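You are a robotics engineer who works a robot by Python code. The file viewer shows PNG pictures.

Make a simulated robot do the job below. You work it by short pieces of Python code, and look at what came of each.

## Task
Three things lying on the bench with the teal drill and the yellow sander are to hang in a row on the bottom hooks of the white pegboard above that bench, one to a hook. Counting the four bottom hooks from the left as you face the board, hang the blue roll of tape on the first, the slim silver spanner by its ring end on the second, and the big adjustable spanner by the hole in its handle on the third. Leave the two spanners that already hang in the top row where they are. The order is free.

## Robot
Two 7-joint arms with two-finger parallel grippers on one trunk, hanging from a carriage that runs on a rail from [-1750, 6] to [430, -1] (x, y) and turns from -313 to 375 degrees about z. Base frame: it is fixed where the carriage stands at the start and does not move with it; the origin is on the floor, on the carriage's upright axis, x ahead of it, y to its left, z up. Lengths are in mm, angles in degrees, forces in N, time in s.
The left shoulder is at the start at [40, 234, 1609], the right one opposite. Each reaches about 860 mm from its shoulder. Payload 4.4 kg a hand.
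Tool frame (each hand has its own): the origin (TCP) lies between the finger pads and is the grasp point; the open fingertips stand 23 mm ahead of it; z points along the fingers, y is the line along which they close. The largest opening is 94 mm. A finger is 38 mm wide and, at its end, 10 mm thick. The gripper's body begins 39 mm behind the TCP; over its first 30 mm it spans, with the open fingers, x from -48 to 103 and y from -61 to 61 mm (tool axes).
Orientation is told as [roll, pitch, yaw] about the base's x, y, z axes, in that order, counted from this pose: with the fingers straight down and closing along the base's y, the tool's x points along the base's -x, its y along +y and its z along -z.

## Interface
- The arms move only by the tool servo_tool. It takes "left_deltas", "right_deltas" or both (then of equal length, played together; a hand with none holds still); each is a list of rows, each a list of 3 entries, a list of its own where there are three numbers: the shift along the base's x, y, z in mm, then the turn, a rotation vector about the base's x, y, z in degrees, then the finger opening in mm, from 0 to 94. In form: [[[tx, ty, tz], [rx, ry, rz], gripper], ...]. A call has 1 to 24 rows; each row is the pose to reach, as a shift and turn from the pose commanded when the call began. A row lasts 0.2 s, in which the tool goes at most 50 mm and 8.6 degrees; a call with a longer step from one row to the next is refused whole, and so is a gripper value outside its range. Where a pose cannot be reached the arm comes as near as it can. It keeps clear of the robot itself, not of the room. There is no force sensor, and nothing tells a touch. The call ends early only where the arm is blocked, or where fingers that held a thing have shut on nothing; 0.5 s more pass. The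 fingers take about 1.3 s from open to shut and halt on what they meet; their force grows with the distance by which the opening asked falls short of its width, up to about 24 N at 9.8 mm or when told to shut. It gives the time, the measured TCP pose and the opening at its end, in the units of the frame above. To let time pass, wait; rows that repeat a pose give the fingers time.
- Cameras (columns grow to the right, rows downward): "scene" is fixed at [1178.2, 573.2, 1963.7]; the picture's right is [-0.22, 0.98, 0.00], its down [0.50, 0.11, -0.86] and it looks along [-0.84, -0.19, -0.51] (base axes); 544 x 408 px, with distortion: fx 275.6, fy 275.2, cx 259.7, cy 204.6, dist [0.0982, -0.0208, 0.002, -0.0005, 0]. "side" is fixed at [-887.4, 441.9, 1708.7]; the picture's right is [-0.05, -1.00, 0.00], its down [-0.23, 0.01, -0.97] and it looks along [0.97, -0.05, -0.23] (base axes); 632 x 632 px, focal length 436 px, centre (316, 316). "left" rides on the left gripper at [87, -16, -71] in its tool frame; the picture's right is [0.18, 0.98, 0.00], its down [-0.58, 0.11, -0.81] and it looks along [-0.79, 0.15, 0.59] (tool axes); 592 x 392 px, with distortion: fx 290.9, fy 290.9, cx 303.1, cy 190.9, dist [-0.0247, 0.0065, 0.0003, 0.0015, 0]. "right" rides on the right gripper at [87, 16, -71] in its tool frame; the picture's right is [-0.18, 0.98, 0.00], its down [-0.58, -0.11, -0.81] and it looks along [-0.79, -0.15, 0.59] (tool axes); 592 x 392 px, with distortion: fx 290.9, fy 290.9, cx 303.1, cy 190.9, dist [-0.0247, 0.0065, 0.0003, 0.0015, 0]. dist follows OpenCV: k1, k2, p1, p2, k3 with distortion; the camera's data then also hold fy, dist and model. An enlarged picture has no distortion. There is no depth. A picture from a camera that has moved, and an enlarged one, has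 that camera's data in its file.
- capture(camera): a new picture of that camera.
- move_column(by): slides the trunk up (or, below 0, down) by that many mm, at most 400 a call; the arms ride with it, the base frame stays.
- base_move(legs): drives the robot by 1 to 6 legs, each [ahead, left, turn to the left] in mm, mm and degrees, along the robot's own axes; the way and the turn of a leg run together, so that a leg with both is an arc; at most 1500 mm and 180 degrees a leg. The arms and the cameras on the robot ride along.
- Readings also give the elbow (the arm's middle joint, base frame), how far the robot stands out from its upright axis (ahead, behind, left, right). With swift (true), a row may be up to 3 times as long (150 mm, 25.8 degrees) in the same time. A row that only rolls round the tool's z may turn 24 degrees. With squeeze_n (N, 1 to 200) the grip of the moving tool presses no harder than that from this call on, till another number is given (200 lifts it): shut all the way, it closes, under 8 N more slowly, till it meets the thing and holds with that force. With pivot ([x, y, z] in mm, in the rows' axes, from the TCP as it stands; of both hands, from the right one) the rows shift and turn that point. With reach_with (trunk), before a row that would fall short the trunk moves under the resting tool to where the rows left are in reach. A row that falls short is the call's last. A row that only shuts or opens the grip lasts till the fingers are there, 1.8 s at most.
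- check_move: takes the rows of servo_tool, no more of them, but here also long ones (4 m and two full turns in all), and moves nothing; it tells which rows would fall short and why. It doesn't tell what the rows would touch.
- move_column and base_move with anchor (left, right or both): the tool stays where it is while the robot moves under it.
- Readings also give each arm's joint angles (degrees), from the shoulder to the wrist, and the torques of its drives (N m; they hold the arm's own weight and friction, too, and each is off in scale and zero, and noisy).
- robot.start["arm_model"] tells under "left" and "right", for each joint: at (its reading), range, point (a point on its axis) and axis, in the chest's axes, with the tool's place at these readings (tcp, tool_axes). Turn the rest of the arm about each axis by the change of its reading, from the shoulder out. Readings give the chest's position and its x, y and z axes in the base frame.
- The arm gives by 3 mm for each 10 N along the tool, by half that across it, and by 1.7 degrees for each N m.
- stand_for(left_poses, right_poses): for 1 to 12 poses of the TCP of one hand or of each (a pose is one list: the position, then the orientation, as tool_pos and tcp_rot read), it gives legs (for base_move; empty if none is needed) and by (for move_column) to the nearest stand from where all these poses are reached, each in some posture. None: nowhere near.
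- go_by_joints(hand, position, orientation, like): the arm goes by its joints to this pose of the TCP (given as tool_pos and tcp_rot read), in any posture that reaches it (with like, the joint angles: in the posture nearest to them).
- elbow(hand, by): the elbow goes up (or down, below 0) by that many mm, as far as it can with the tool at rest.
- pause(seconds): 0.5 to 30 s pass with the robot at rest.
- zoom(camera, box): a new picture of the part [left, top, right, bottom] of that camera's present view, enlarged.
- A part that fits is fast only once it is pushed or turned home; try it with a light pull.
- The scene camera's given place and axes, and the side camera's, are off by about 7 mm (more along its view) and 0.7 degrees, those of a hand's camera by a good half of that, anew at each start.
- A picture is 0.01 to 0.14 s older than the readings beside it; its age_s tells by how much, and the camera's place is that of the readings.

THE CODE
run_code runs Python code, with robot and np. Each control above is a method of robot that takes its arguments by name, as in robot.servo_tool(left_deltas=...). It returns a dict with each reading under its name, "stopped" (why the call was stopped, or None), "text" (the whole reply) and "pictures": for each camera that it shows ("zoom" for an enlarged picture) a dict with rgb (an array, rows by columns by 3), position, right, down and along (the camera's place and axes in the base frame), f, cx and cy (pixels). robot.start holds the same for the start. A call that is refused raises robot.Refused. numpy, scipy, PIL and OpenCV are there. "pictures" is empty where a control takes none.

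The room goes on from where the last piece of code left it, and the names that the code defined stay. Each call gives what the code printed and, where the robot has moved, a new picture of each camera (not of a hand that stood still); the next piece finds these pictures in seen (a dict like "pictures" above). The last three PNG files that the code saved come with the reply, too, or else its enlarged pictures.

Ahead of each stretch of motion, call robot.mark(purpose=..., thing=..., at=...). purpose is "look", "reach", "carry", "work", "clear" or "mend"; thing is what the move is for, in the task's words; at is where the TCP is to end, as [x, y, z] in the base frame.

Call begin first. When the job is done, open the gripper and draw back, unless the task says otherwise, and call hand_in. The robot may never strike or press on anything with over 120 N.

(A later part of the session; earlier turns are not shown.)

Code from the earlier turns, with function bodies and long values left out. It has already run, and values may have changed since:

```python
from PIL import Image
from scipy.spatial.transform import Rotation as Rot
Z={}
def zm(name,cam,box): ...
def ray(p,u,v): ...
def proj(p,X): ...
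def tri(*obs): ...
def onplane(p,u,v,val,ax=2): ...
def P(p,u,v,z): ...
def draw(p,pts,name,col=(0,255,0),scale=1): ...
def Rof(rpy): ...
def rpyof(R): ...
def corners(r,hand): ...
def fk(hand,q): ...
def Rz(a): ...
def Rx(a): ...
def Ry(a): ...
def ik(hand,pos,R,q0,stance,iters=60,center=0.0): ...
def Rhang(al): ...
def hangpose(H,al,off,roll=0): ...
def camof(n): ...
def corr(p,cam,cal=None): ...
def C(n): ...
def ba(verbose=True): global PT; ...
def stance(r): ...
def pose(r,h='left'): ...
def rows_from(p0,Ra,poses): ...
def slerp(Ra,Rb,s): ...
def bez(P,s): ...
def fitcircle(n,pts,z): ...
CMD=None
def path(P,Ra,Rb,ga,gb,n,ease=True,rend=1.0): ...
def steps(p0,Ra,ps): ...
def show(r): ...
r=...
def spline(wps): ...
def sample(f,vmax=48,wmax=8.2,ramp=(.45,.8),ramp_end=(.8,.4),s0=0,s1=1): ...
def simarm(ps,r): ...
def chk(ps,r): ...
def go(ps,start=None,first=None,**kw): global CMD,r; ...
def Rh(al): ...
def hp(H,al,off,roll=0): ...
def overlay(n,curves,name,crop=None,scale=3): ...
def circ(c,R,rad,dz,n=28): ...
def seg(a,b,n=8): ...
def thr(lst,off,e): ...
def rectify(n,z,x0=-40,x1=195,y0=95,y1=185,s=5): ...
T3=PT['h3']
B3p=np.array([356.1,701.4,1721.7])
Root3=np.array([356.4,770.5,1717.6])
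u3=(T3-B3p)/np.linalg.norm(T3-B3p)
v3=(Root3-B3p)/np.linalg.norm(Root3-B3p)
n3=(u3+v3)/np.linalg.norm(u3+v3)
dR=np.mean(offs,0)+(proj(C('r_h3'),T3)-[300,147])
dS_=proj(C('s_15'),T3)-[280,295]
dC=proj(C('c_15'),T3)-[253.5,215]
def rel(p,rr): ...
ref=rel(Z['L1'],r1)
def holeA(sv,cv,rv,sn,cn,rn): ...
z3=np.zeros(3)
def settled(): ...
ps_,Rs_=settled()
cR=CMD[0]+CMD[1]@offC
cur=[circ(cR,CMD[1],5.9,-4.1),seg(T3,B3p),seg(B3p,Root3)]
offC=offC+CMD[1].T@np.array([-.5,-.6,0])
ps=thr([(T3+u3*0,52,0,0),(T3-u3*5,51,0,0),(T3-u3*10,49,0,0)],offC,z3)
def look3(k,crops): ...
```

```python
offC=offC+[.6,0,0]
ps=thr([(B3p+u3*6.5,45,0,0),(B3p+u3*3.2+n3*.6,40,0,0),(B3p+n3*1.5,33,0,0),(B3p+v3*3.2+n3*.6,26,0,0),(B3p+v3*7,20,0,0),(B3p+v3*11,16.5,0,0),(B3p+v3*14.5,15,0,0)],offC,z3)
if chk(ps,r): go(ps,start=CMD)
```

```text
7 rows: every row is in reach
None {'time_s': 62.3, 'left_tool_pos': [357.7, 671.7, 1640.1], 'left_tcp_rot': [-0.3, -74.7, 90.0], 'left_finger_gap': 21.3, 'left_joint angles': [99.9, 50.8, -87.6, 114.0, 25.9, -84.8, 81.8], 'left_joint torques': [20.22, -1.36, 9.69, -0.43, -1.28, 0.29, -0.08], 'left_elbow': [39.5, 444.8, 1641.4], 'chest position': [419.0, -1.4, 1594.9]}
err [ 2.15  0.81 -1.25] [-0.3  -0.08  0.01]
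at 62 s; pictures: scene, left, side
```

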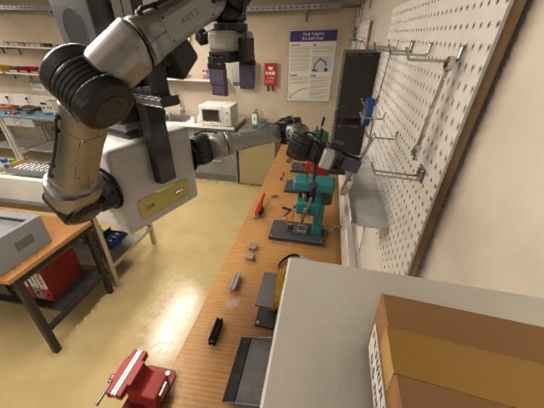

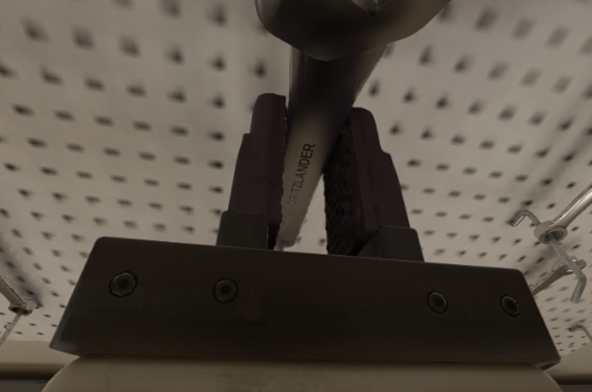

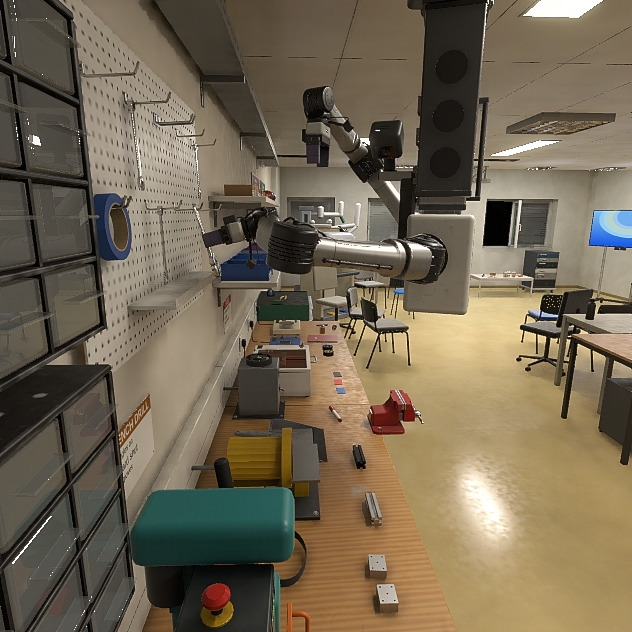

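```python
zm('s_18','side',[150,190,260,300]);zm('c_18','scene',[310,120,420,203]);zm('s_18b','side',[185,245,237,297])
```

```text
at 62 s; pictures: 177_zoom.png, 178_zoom.png, 179_zoom.png
```

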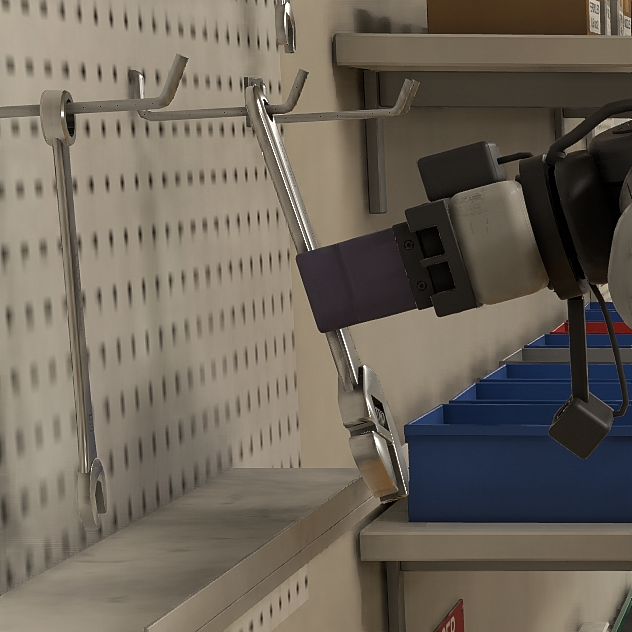

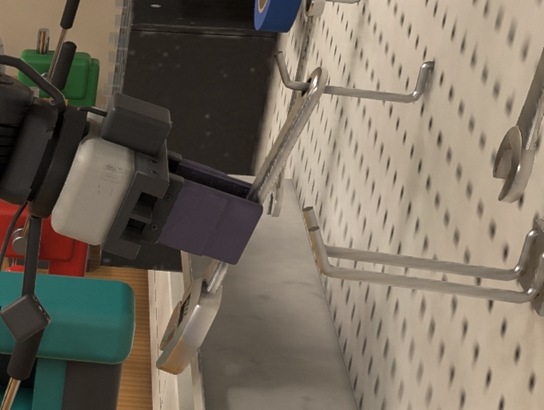

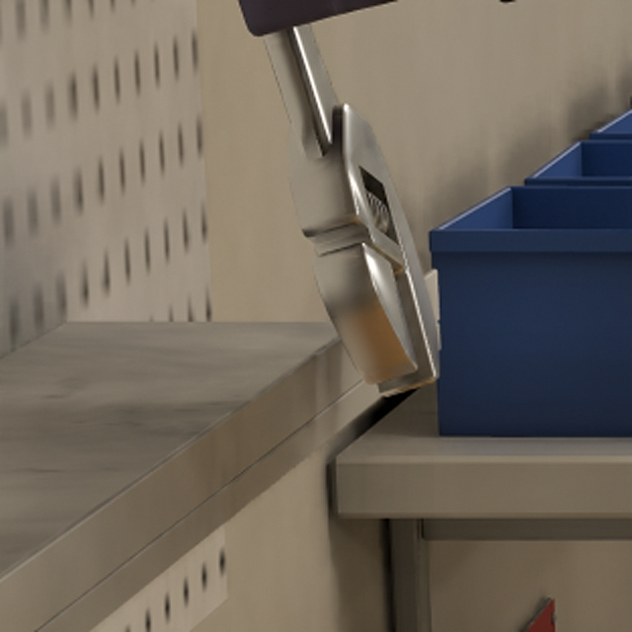

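```python
p=C('s_18b')
tb=onplane(p,383,396,356,0);tf=onplane(p,432,383,356,0);print('tip back',tb,'front',tf)
hc=CMD[0]+CMD[1]@offC;tm=(tb+tf)/2;print('hole',hc,'len',np.linalg.norm(tm-hc),'tilt',np.degrees(np.arctan2(hc[1]-tm[1],hc[2]-tm[2])))
s=(356-PT['sh_lip-'][0])/(PT['sh_lip+'][0]-PT['sh_lip-'][0]);lip=PT['sh_lip-']*(1-s)+PT['sh_lip+']*s;back=PT['sh_back-']*(1-s)+PT['sh_back+']*s
print('lip',lip,'shelf',back,proj(p,lip),proj(p,lip-[0,0,13.7]))
d=(tm-hc)/np.linalg.norm(tm-hc);nb=np.array([0,-d[2],d[1]]);print('gap to lip',(lip-tb)@nb,'overlap',(tb-lip)@d)
print('free hanging tip z',1720.8-3.4-np.linalg.norm(tm-hc))
look3(19,[(90,280,310,500),(240,200,400,370),(100,40,340,285)])
```

```text
tip back [ 356.    664.96 1530.15] front [ 356.    653.35 1533.24]
hole [ 356.16  715.87 1720.84] len 197.4700911386058 tilt 16.692118263822998
lip [ 356.    678.07 1541.25] shelf [ 356.18  774.87 1527.49] [324.6  349.18] [327.37 406.84]
gap to lip 9.363295838499488 overlap 14.39945460980506
free hanging tip z 1519.929908861394
settled-cmd [ 2.37 -0.31 -0.36] [-0.12 -0.14  0.05]
at 62 s; pictures: a.png, b.png, c.png
```

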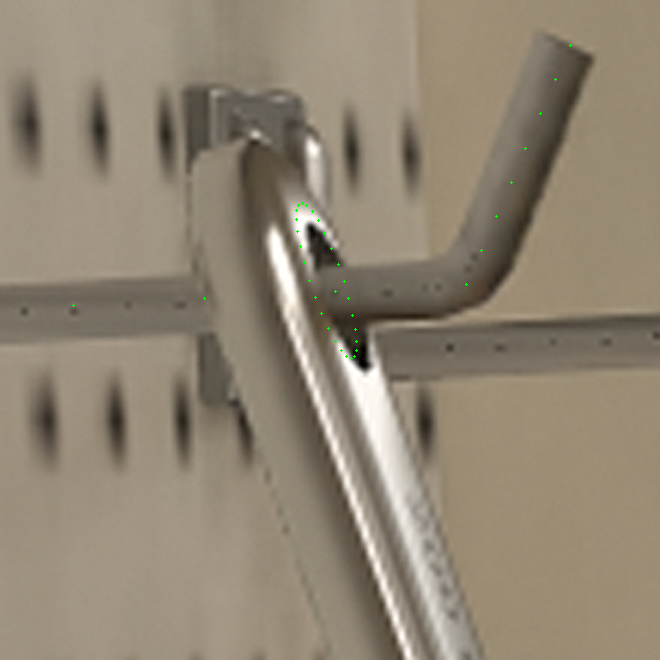

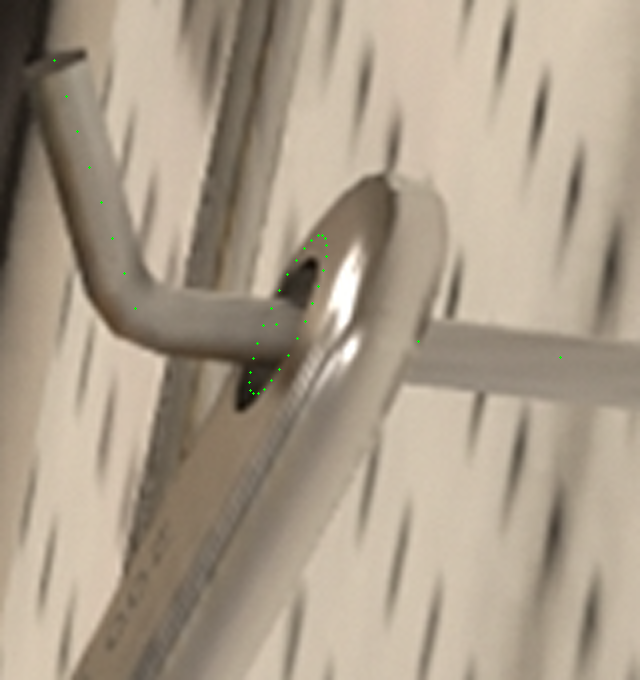

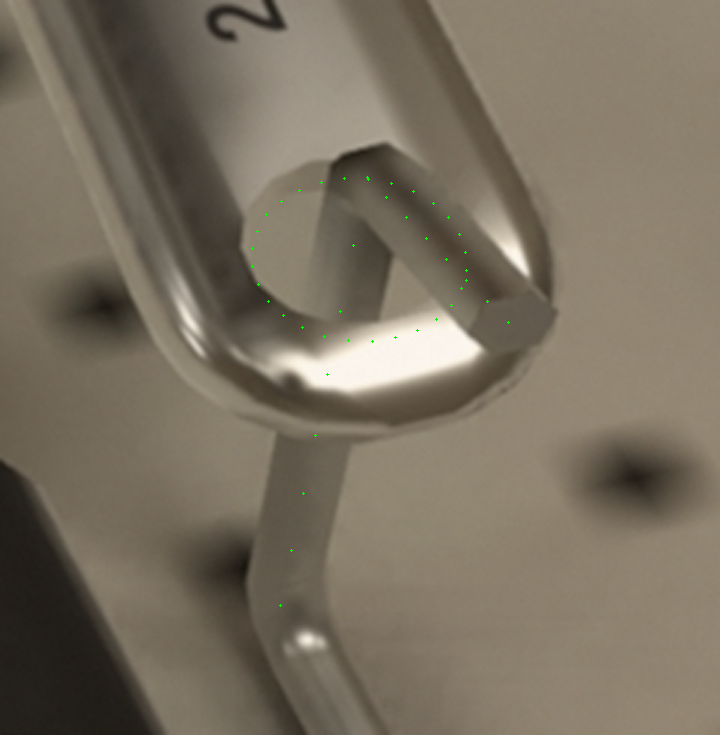

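```python
p0,Ra=CMD
robot.mark(purpose='carry',thing='big adjustable spanner',at=list(p0+[-.6,8,-1.5]))
go([(p0+[-.4,5,-.4],Ra,0),(p0+[-.6,8,-1.5],Ra,0)],start=CMD)
zm('s_20','side',[150,190,260,300]);zm('c_20','scene',[325,165,385,210]);zm('s_20b','side',[185,245,237,297])
```

```text
None {'time_s': 63.0, 'left_tool_pos': [355.3, 678.7, 1639.3], 'left_tcp_rot': [-0.3, -74.6, 90.0], 'left_finger_gap': 21.3, 'left_joint angles': [99.5, 50.8, -87.5, 112.6, 25.7, -83.5, 81.2], 'left_joint torques': [19.95, -1.28, 9.52, -0.68, -1.38, 0.22, -0.16], 'left_elbow': [41.0, 447.2, 1640.8], 'chest position': [419.0, -1.4, 1594.9]}
err [ 0.35 -0.19 -0.55] [-0.4  -0.08  0.01]
at 63 s; pictures: scene, left, side, 185_zoom.png, 186_zoom.png, 187_zoom.png
```

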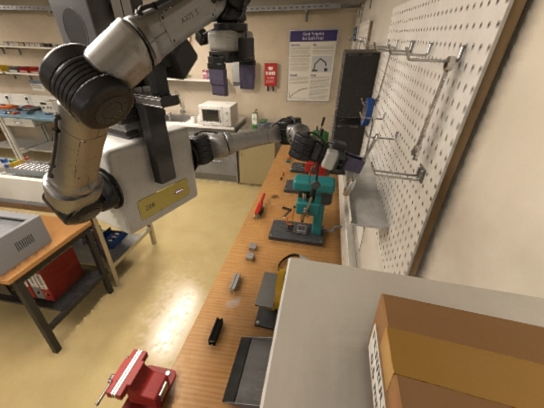

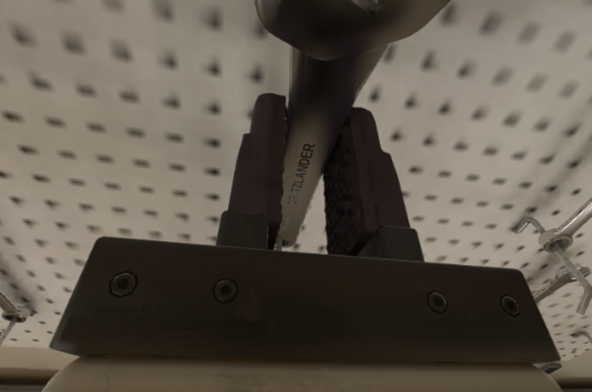

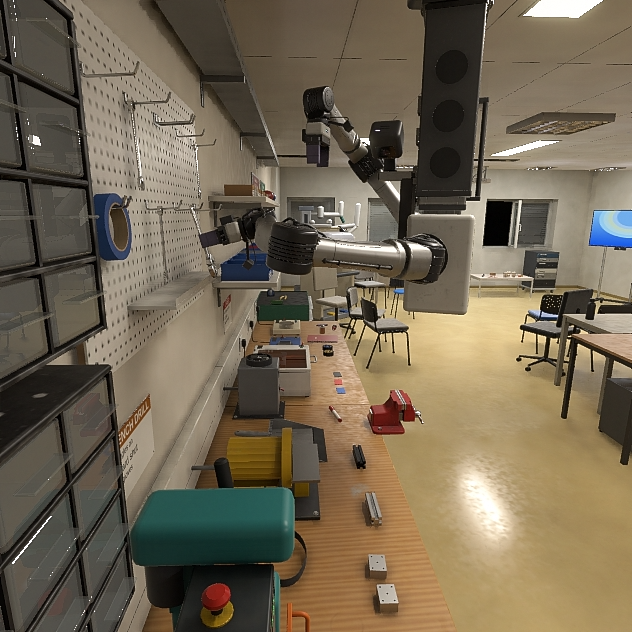

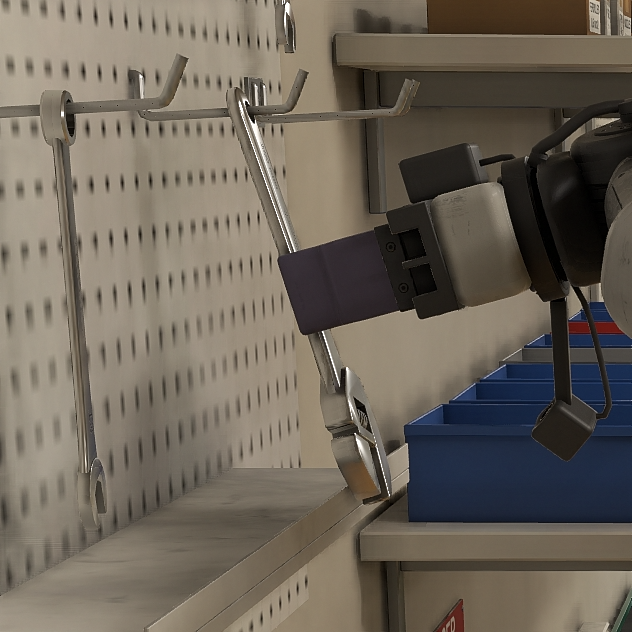

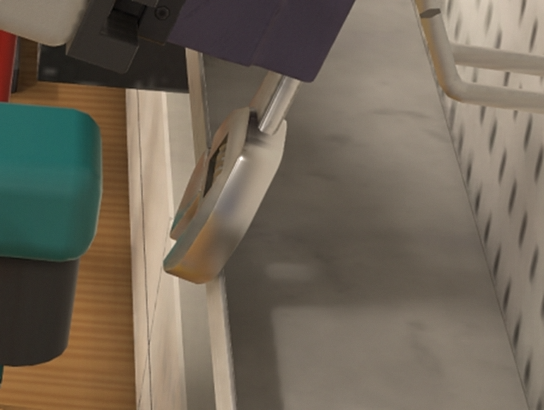

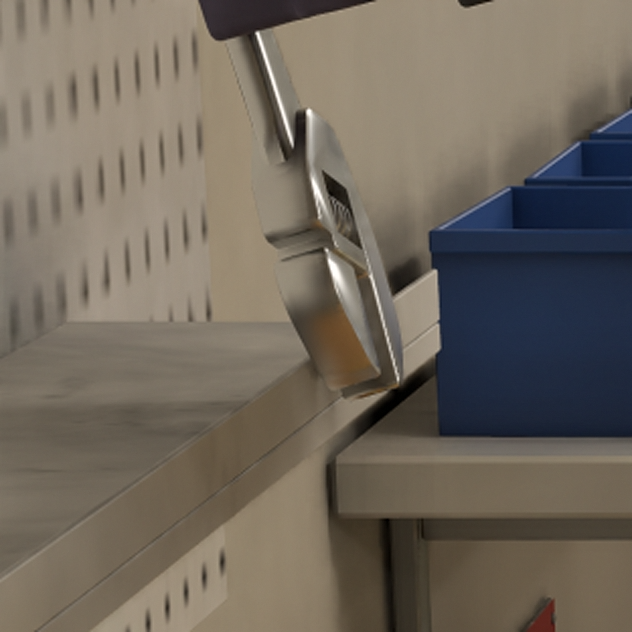

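```python
p0,Ra=CMD;pe=p0+[-20,-120,15]
robot.mark(purpose='clear',thing='big adjustable spanner',at=list(pe))
ps=[(p0,Ra,50),(p0+[0,-15,4],Ra,50),(p0+[-2,-45,10],Ra,50),(p0+[-9,-80,13],Ra,50),(p0+[-16,-107,15],Ra,50),(pe,Ra,50)]
if chk(ps,r): go(ps,start=CMD)
```

```text
6 rows: every row is in reach
None {'time_s': 65.3, 'left_tool_pos': [335.7, 557.9, 1654.7], 'left_tcp_rot': [-0.5, -74.8, 90.0], 'left_finger_gap': 50.4, 'left_joint angles': [104.7, 55.6, -85.7, 134.7, 31.9, -100.0, 86.9], 'left_joint torques': [14.25, -2.49, 7.71, -1.85, -0.86, -0.03, 0.0], 'left_elbow': [12.4, 427.5, 1651.8], 'chest position': [419.3, -1.0, 1593.4]}
err [ 0.75 -0.99 -0.15] [-0.2  -0.13 -0.18]
at 65 s; pictures: scene, left, side
```

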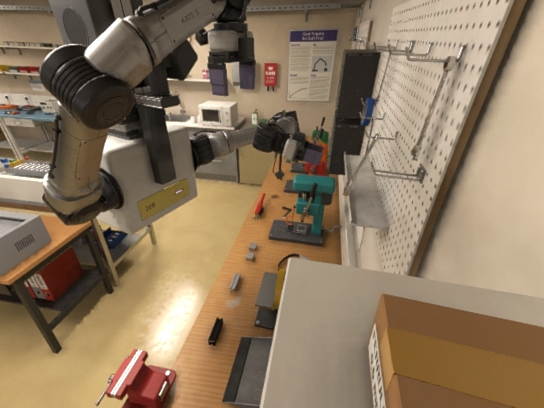

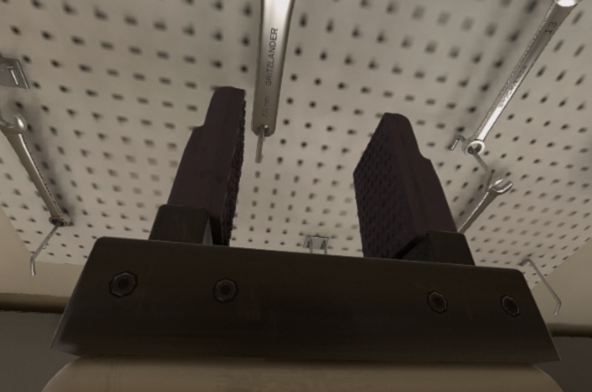

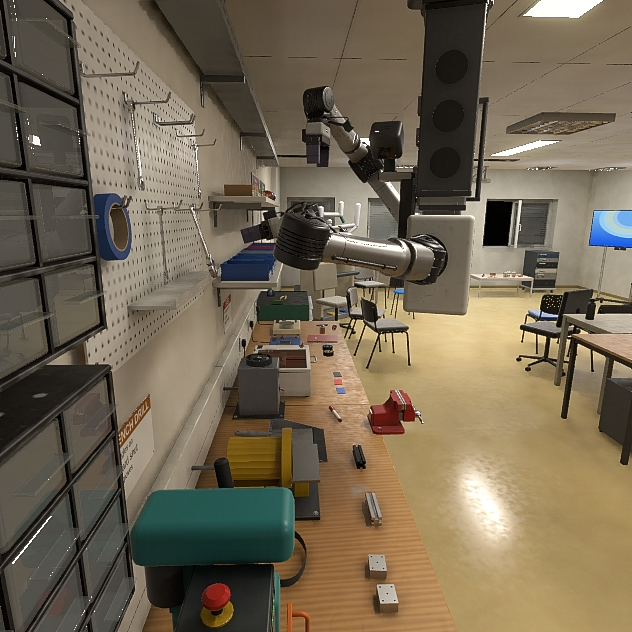

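```python
zm('s_21','side',[80,80,320,320]);zm('s_21b','side',[150,190,260,300]);zm('c_21','scene',[305,92,455,205])
```

```text
at 65 s; pictures: 192_zoom.png, 193_zoom.png, 194_zoom.png
```

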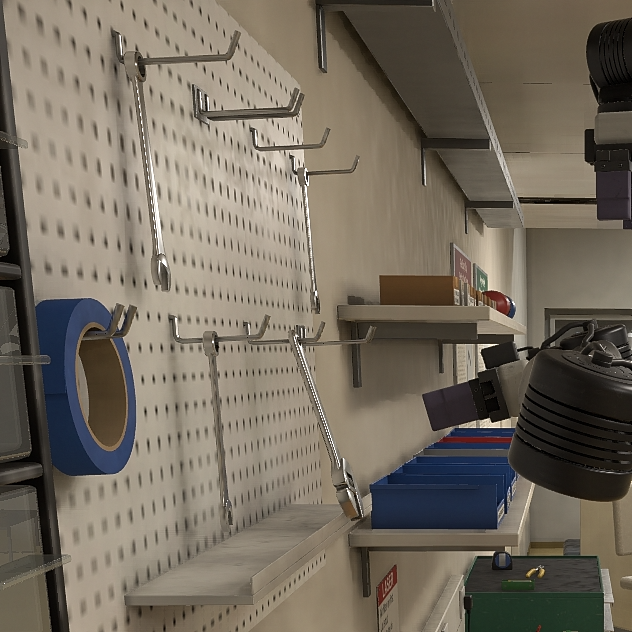

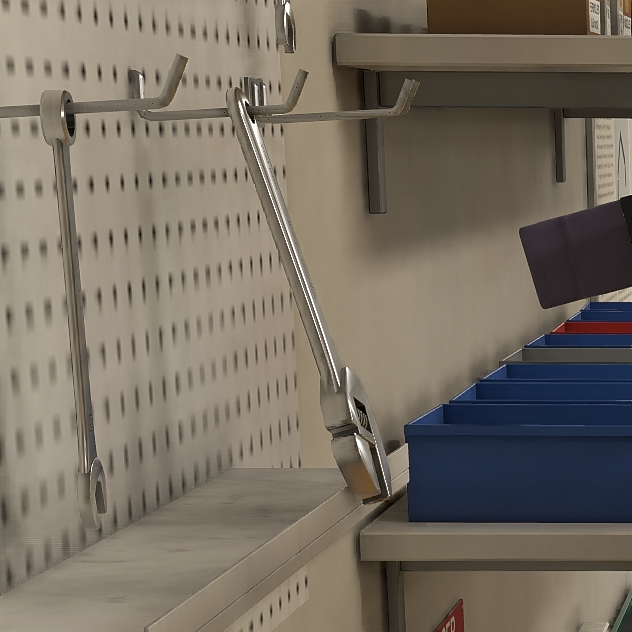

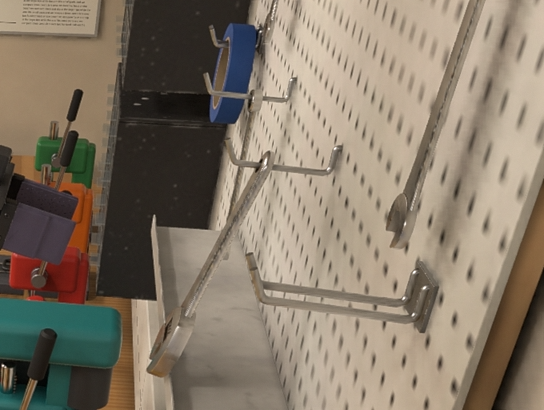

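```python
robot.pause(seconds=3)
zm('s_22','side',[150,190,260,300]);zm('s_bench2','side',[120,380,400,632]);zm('s_top2','side',[110,80,230,200])
for f,a,b in (('a.png','s_21b','s_22'),('b.png','s_bench','s_bench2'),('c.png','s_top','s_top2')):
    Image.fromarray(np.hstack([Z[a]['rgb'],Z[b]['rgb']])).save(f)
```

```text
at 68 s; pictures: scene, side, a.png, b.png, c.png
```

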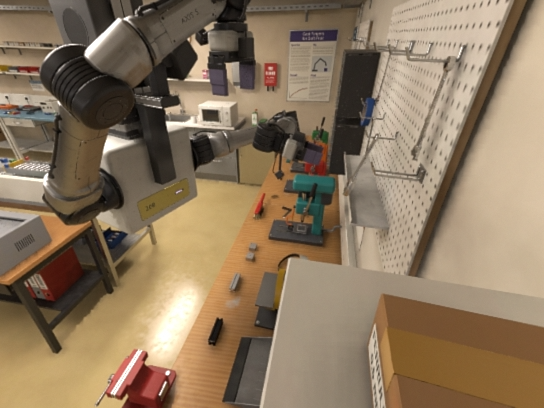

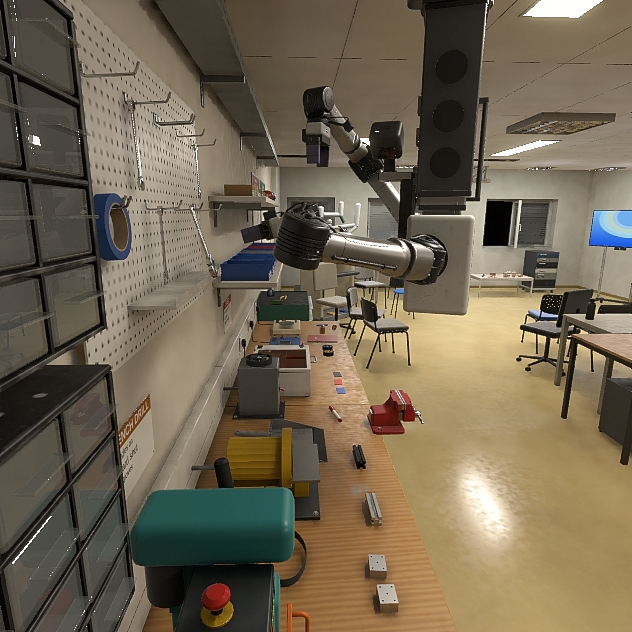

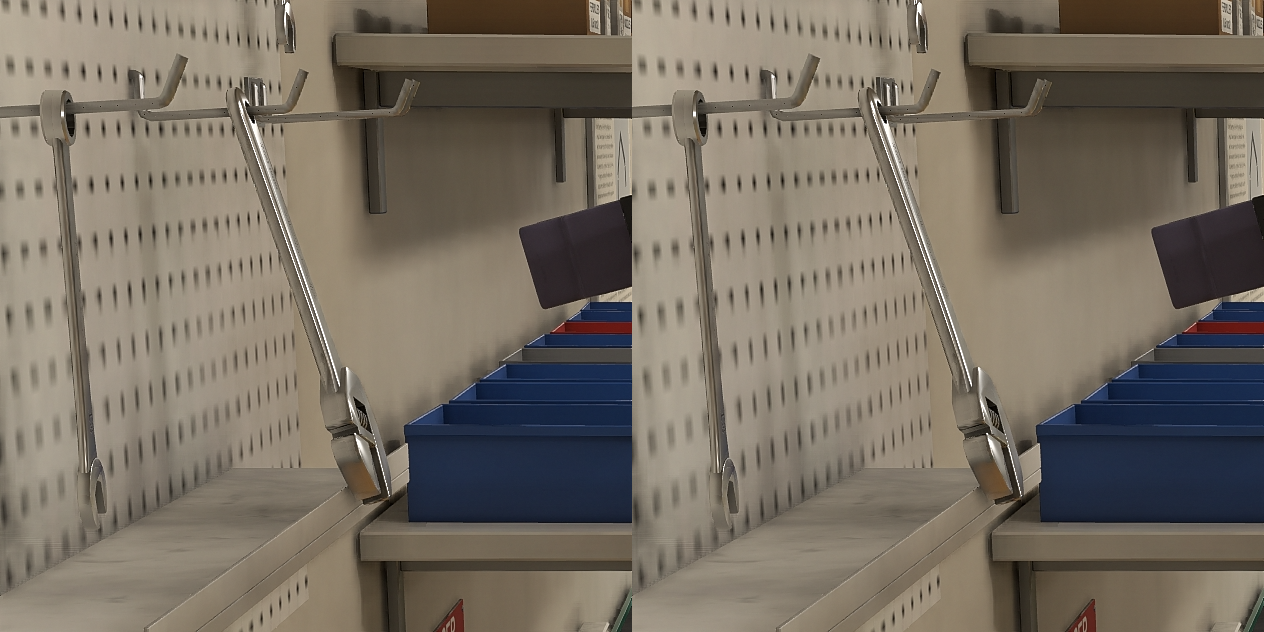

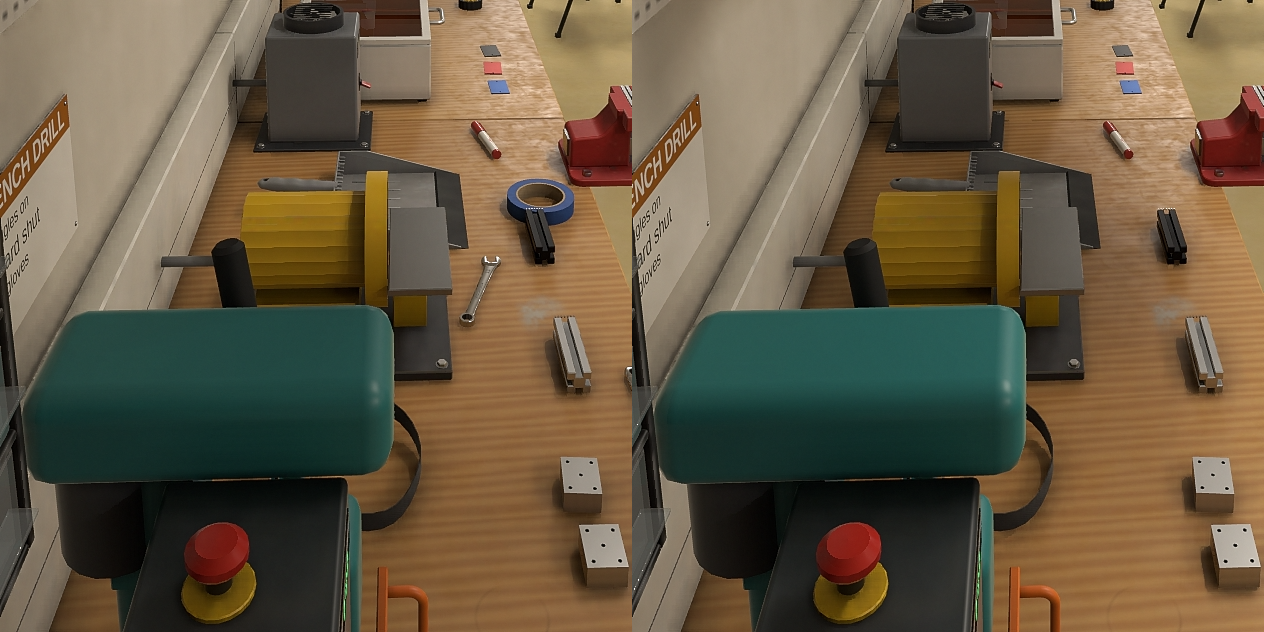

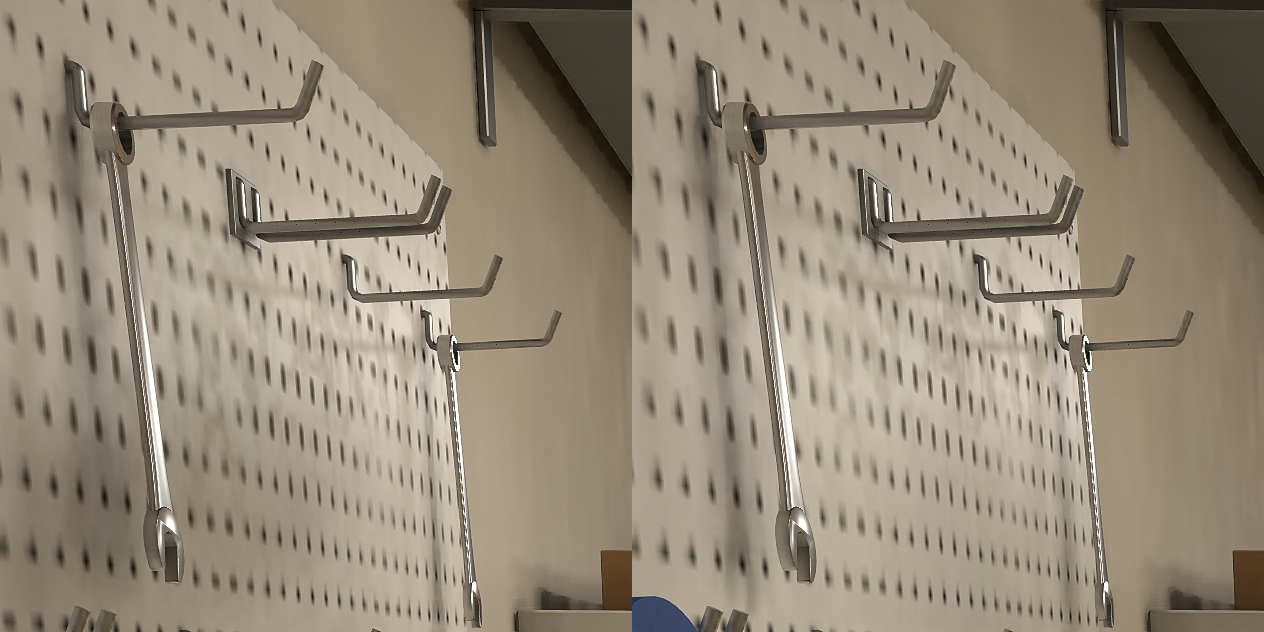

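Request:
hand_in()

```text
Handed in.
```

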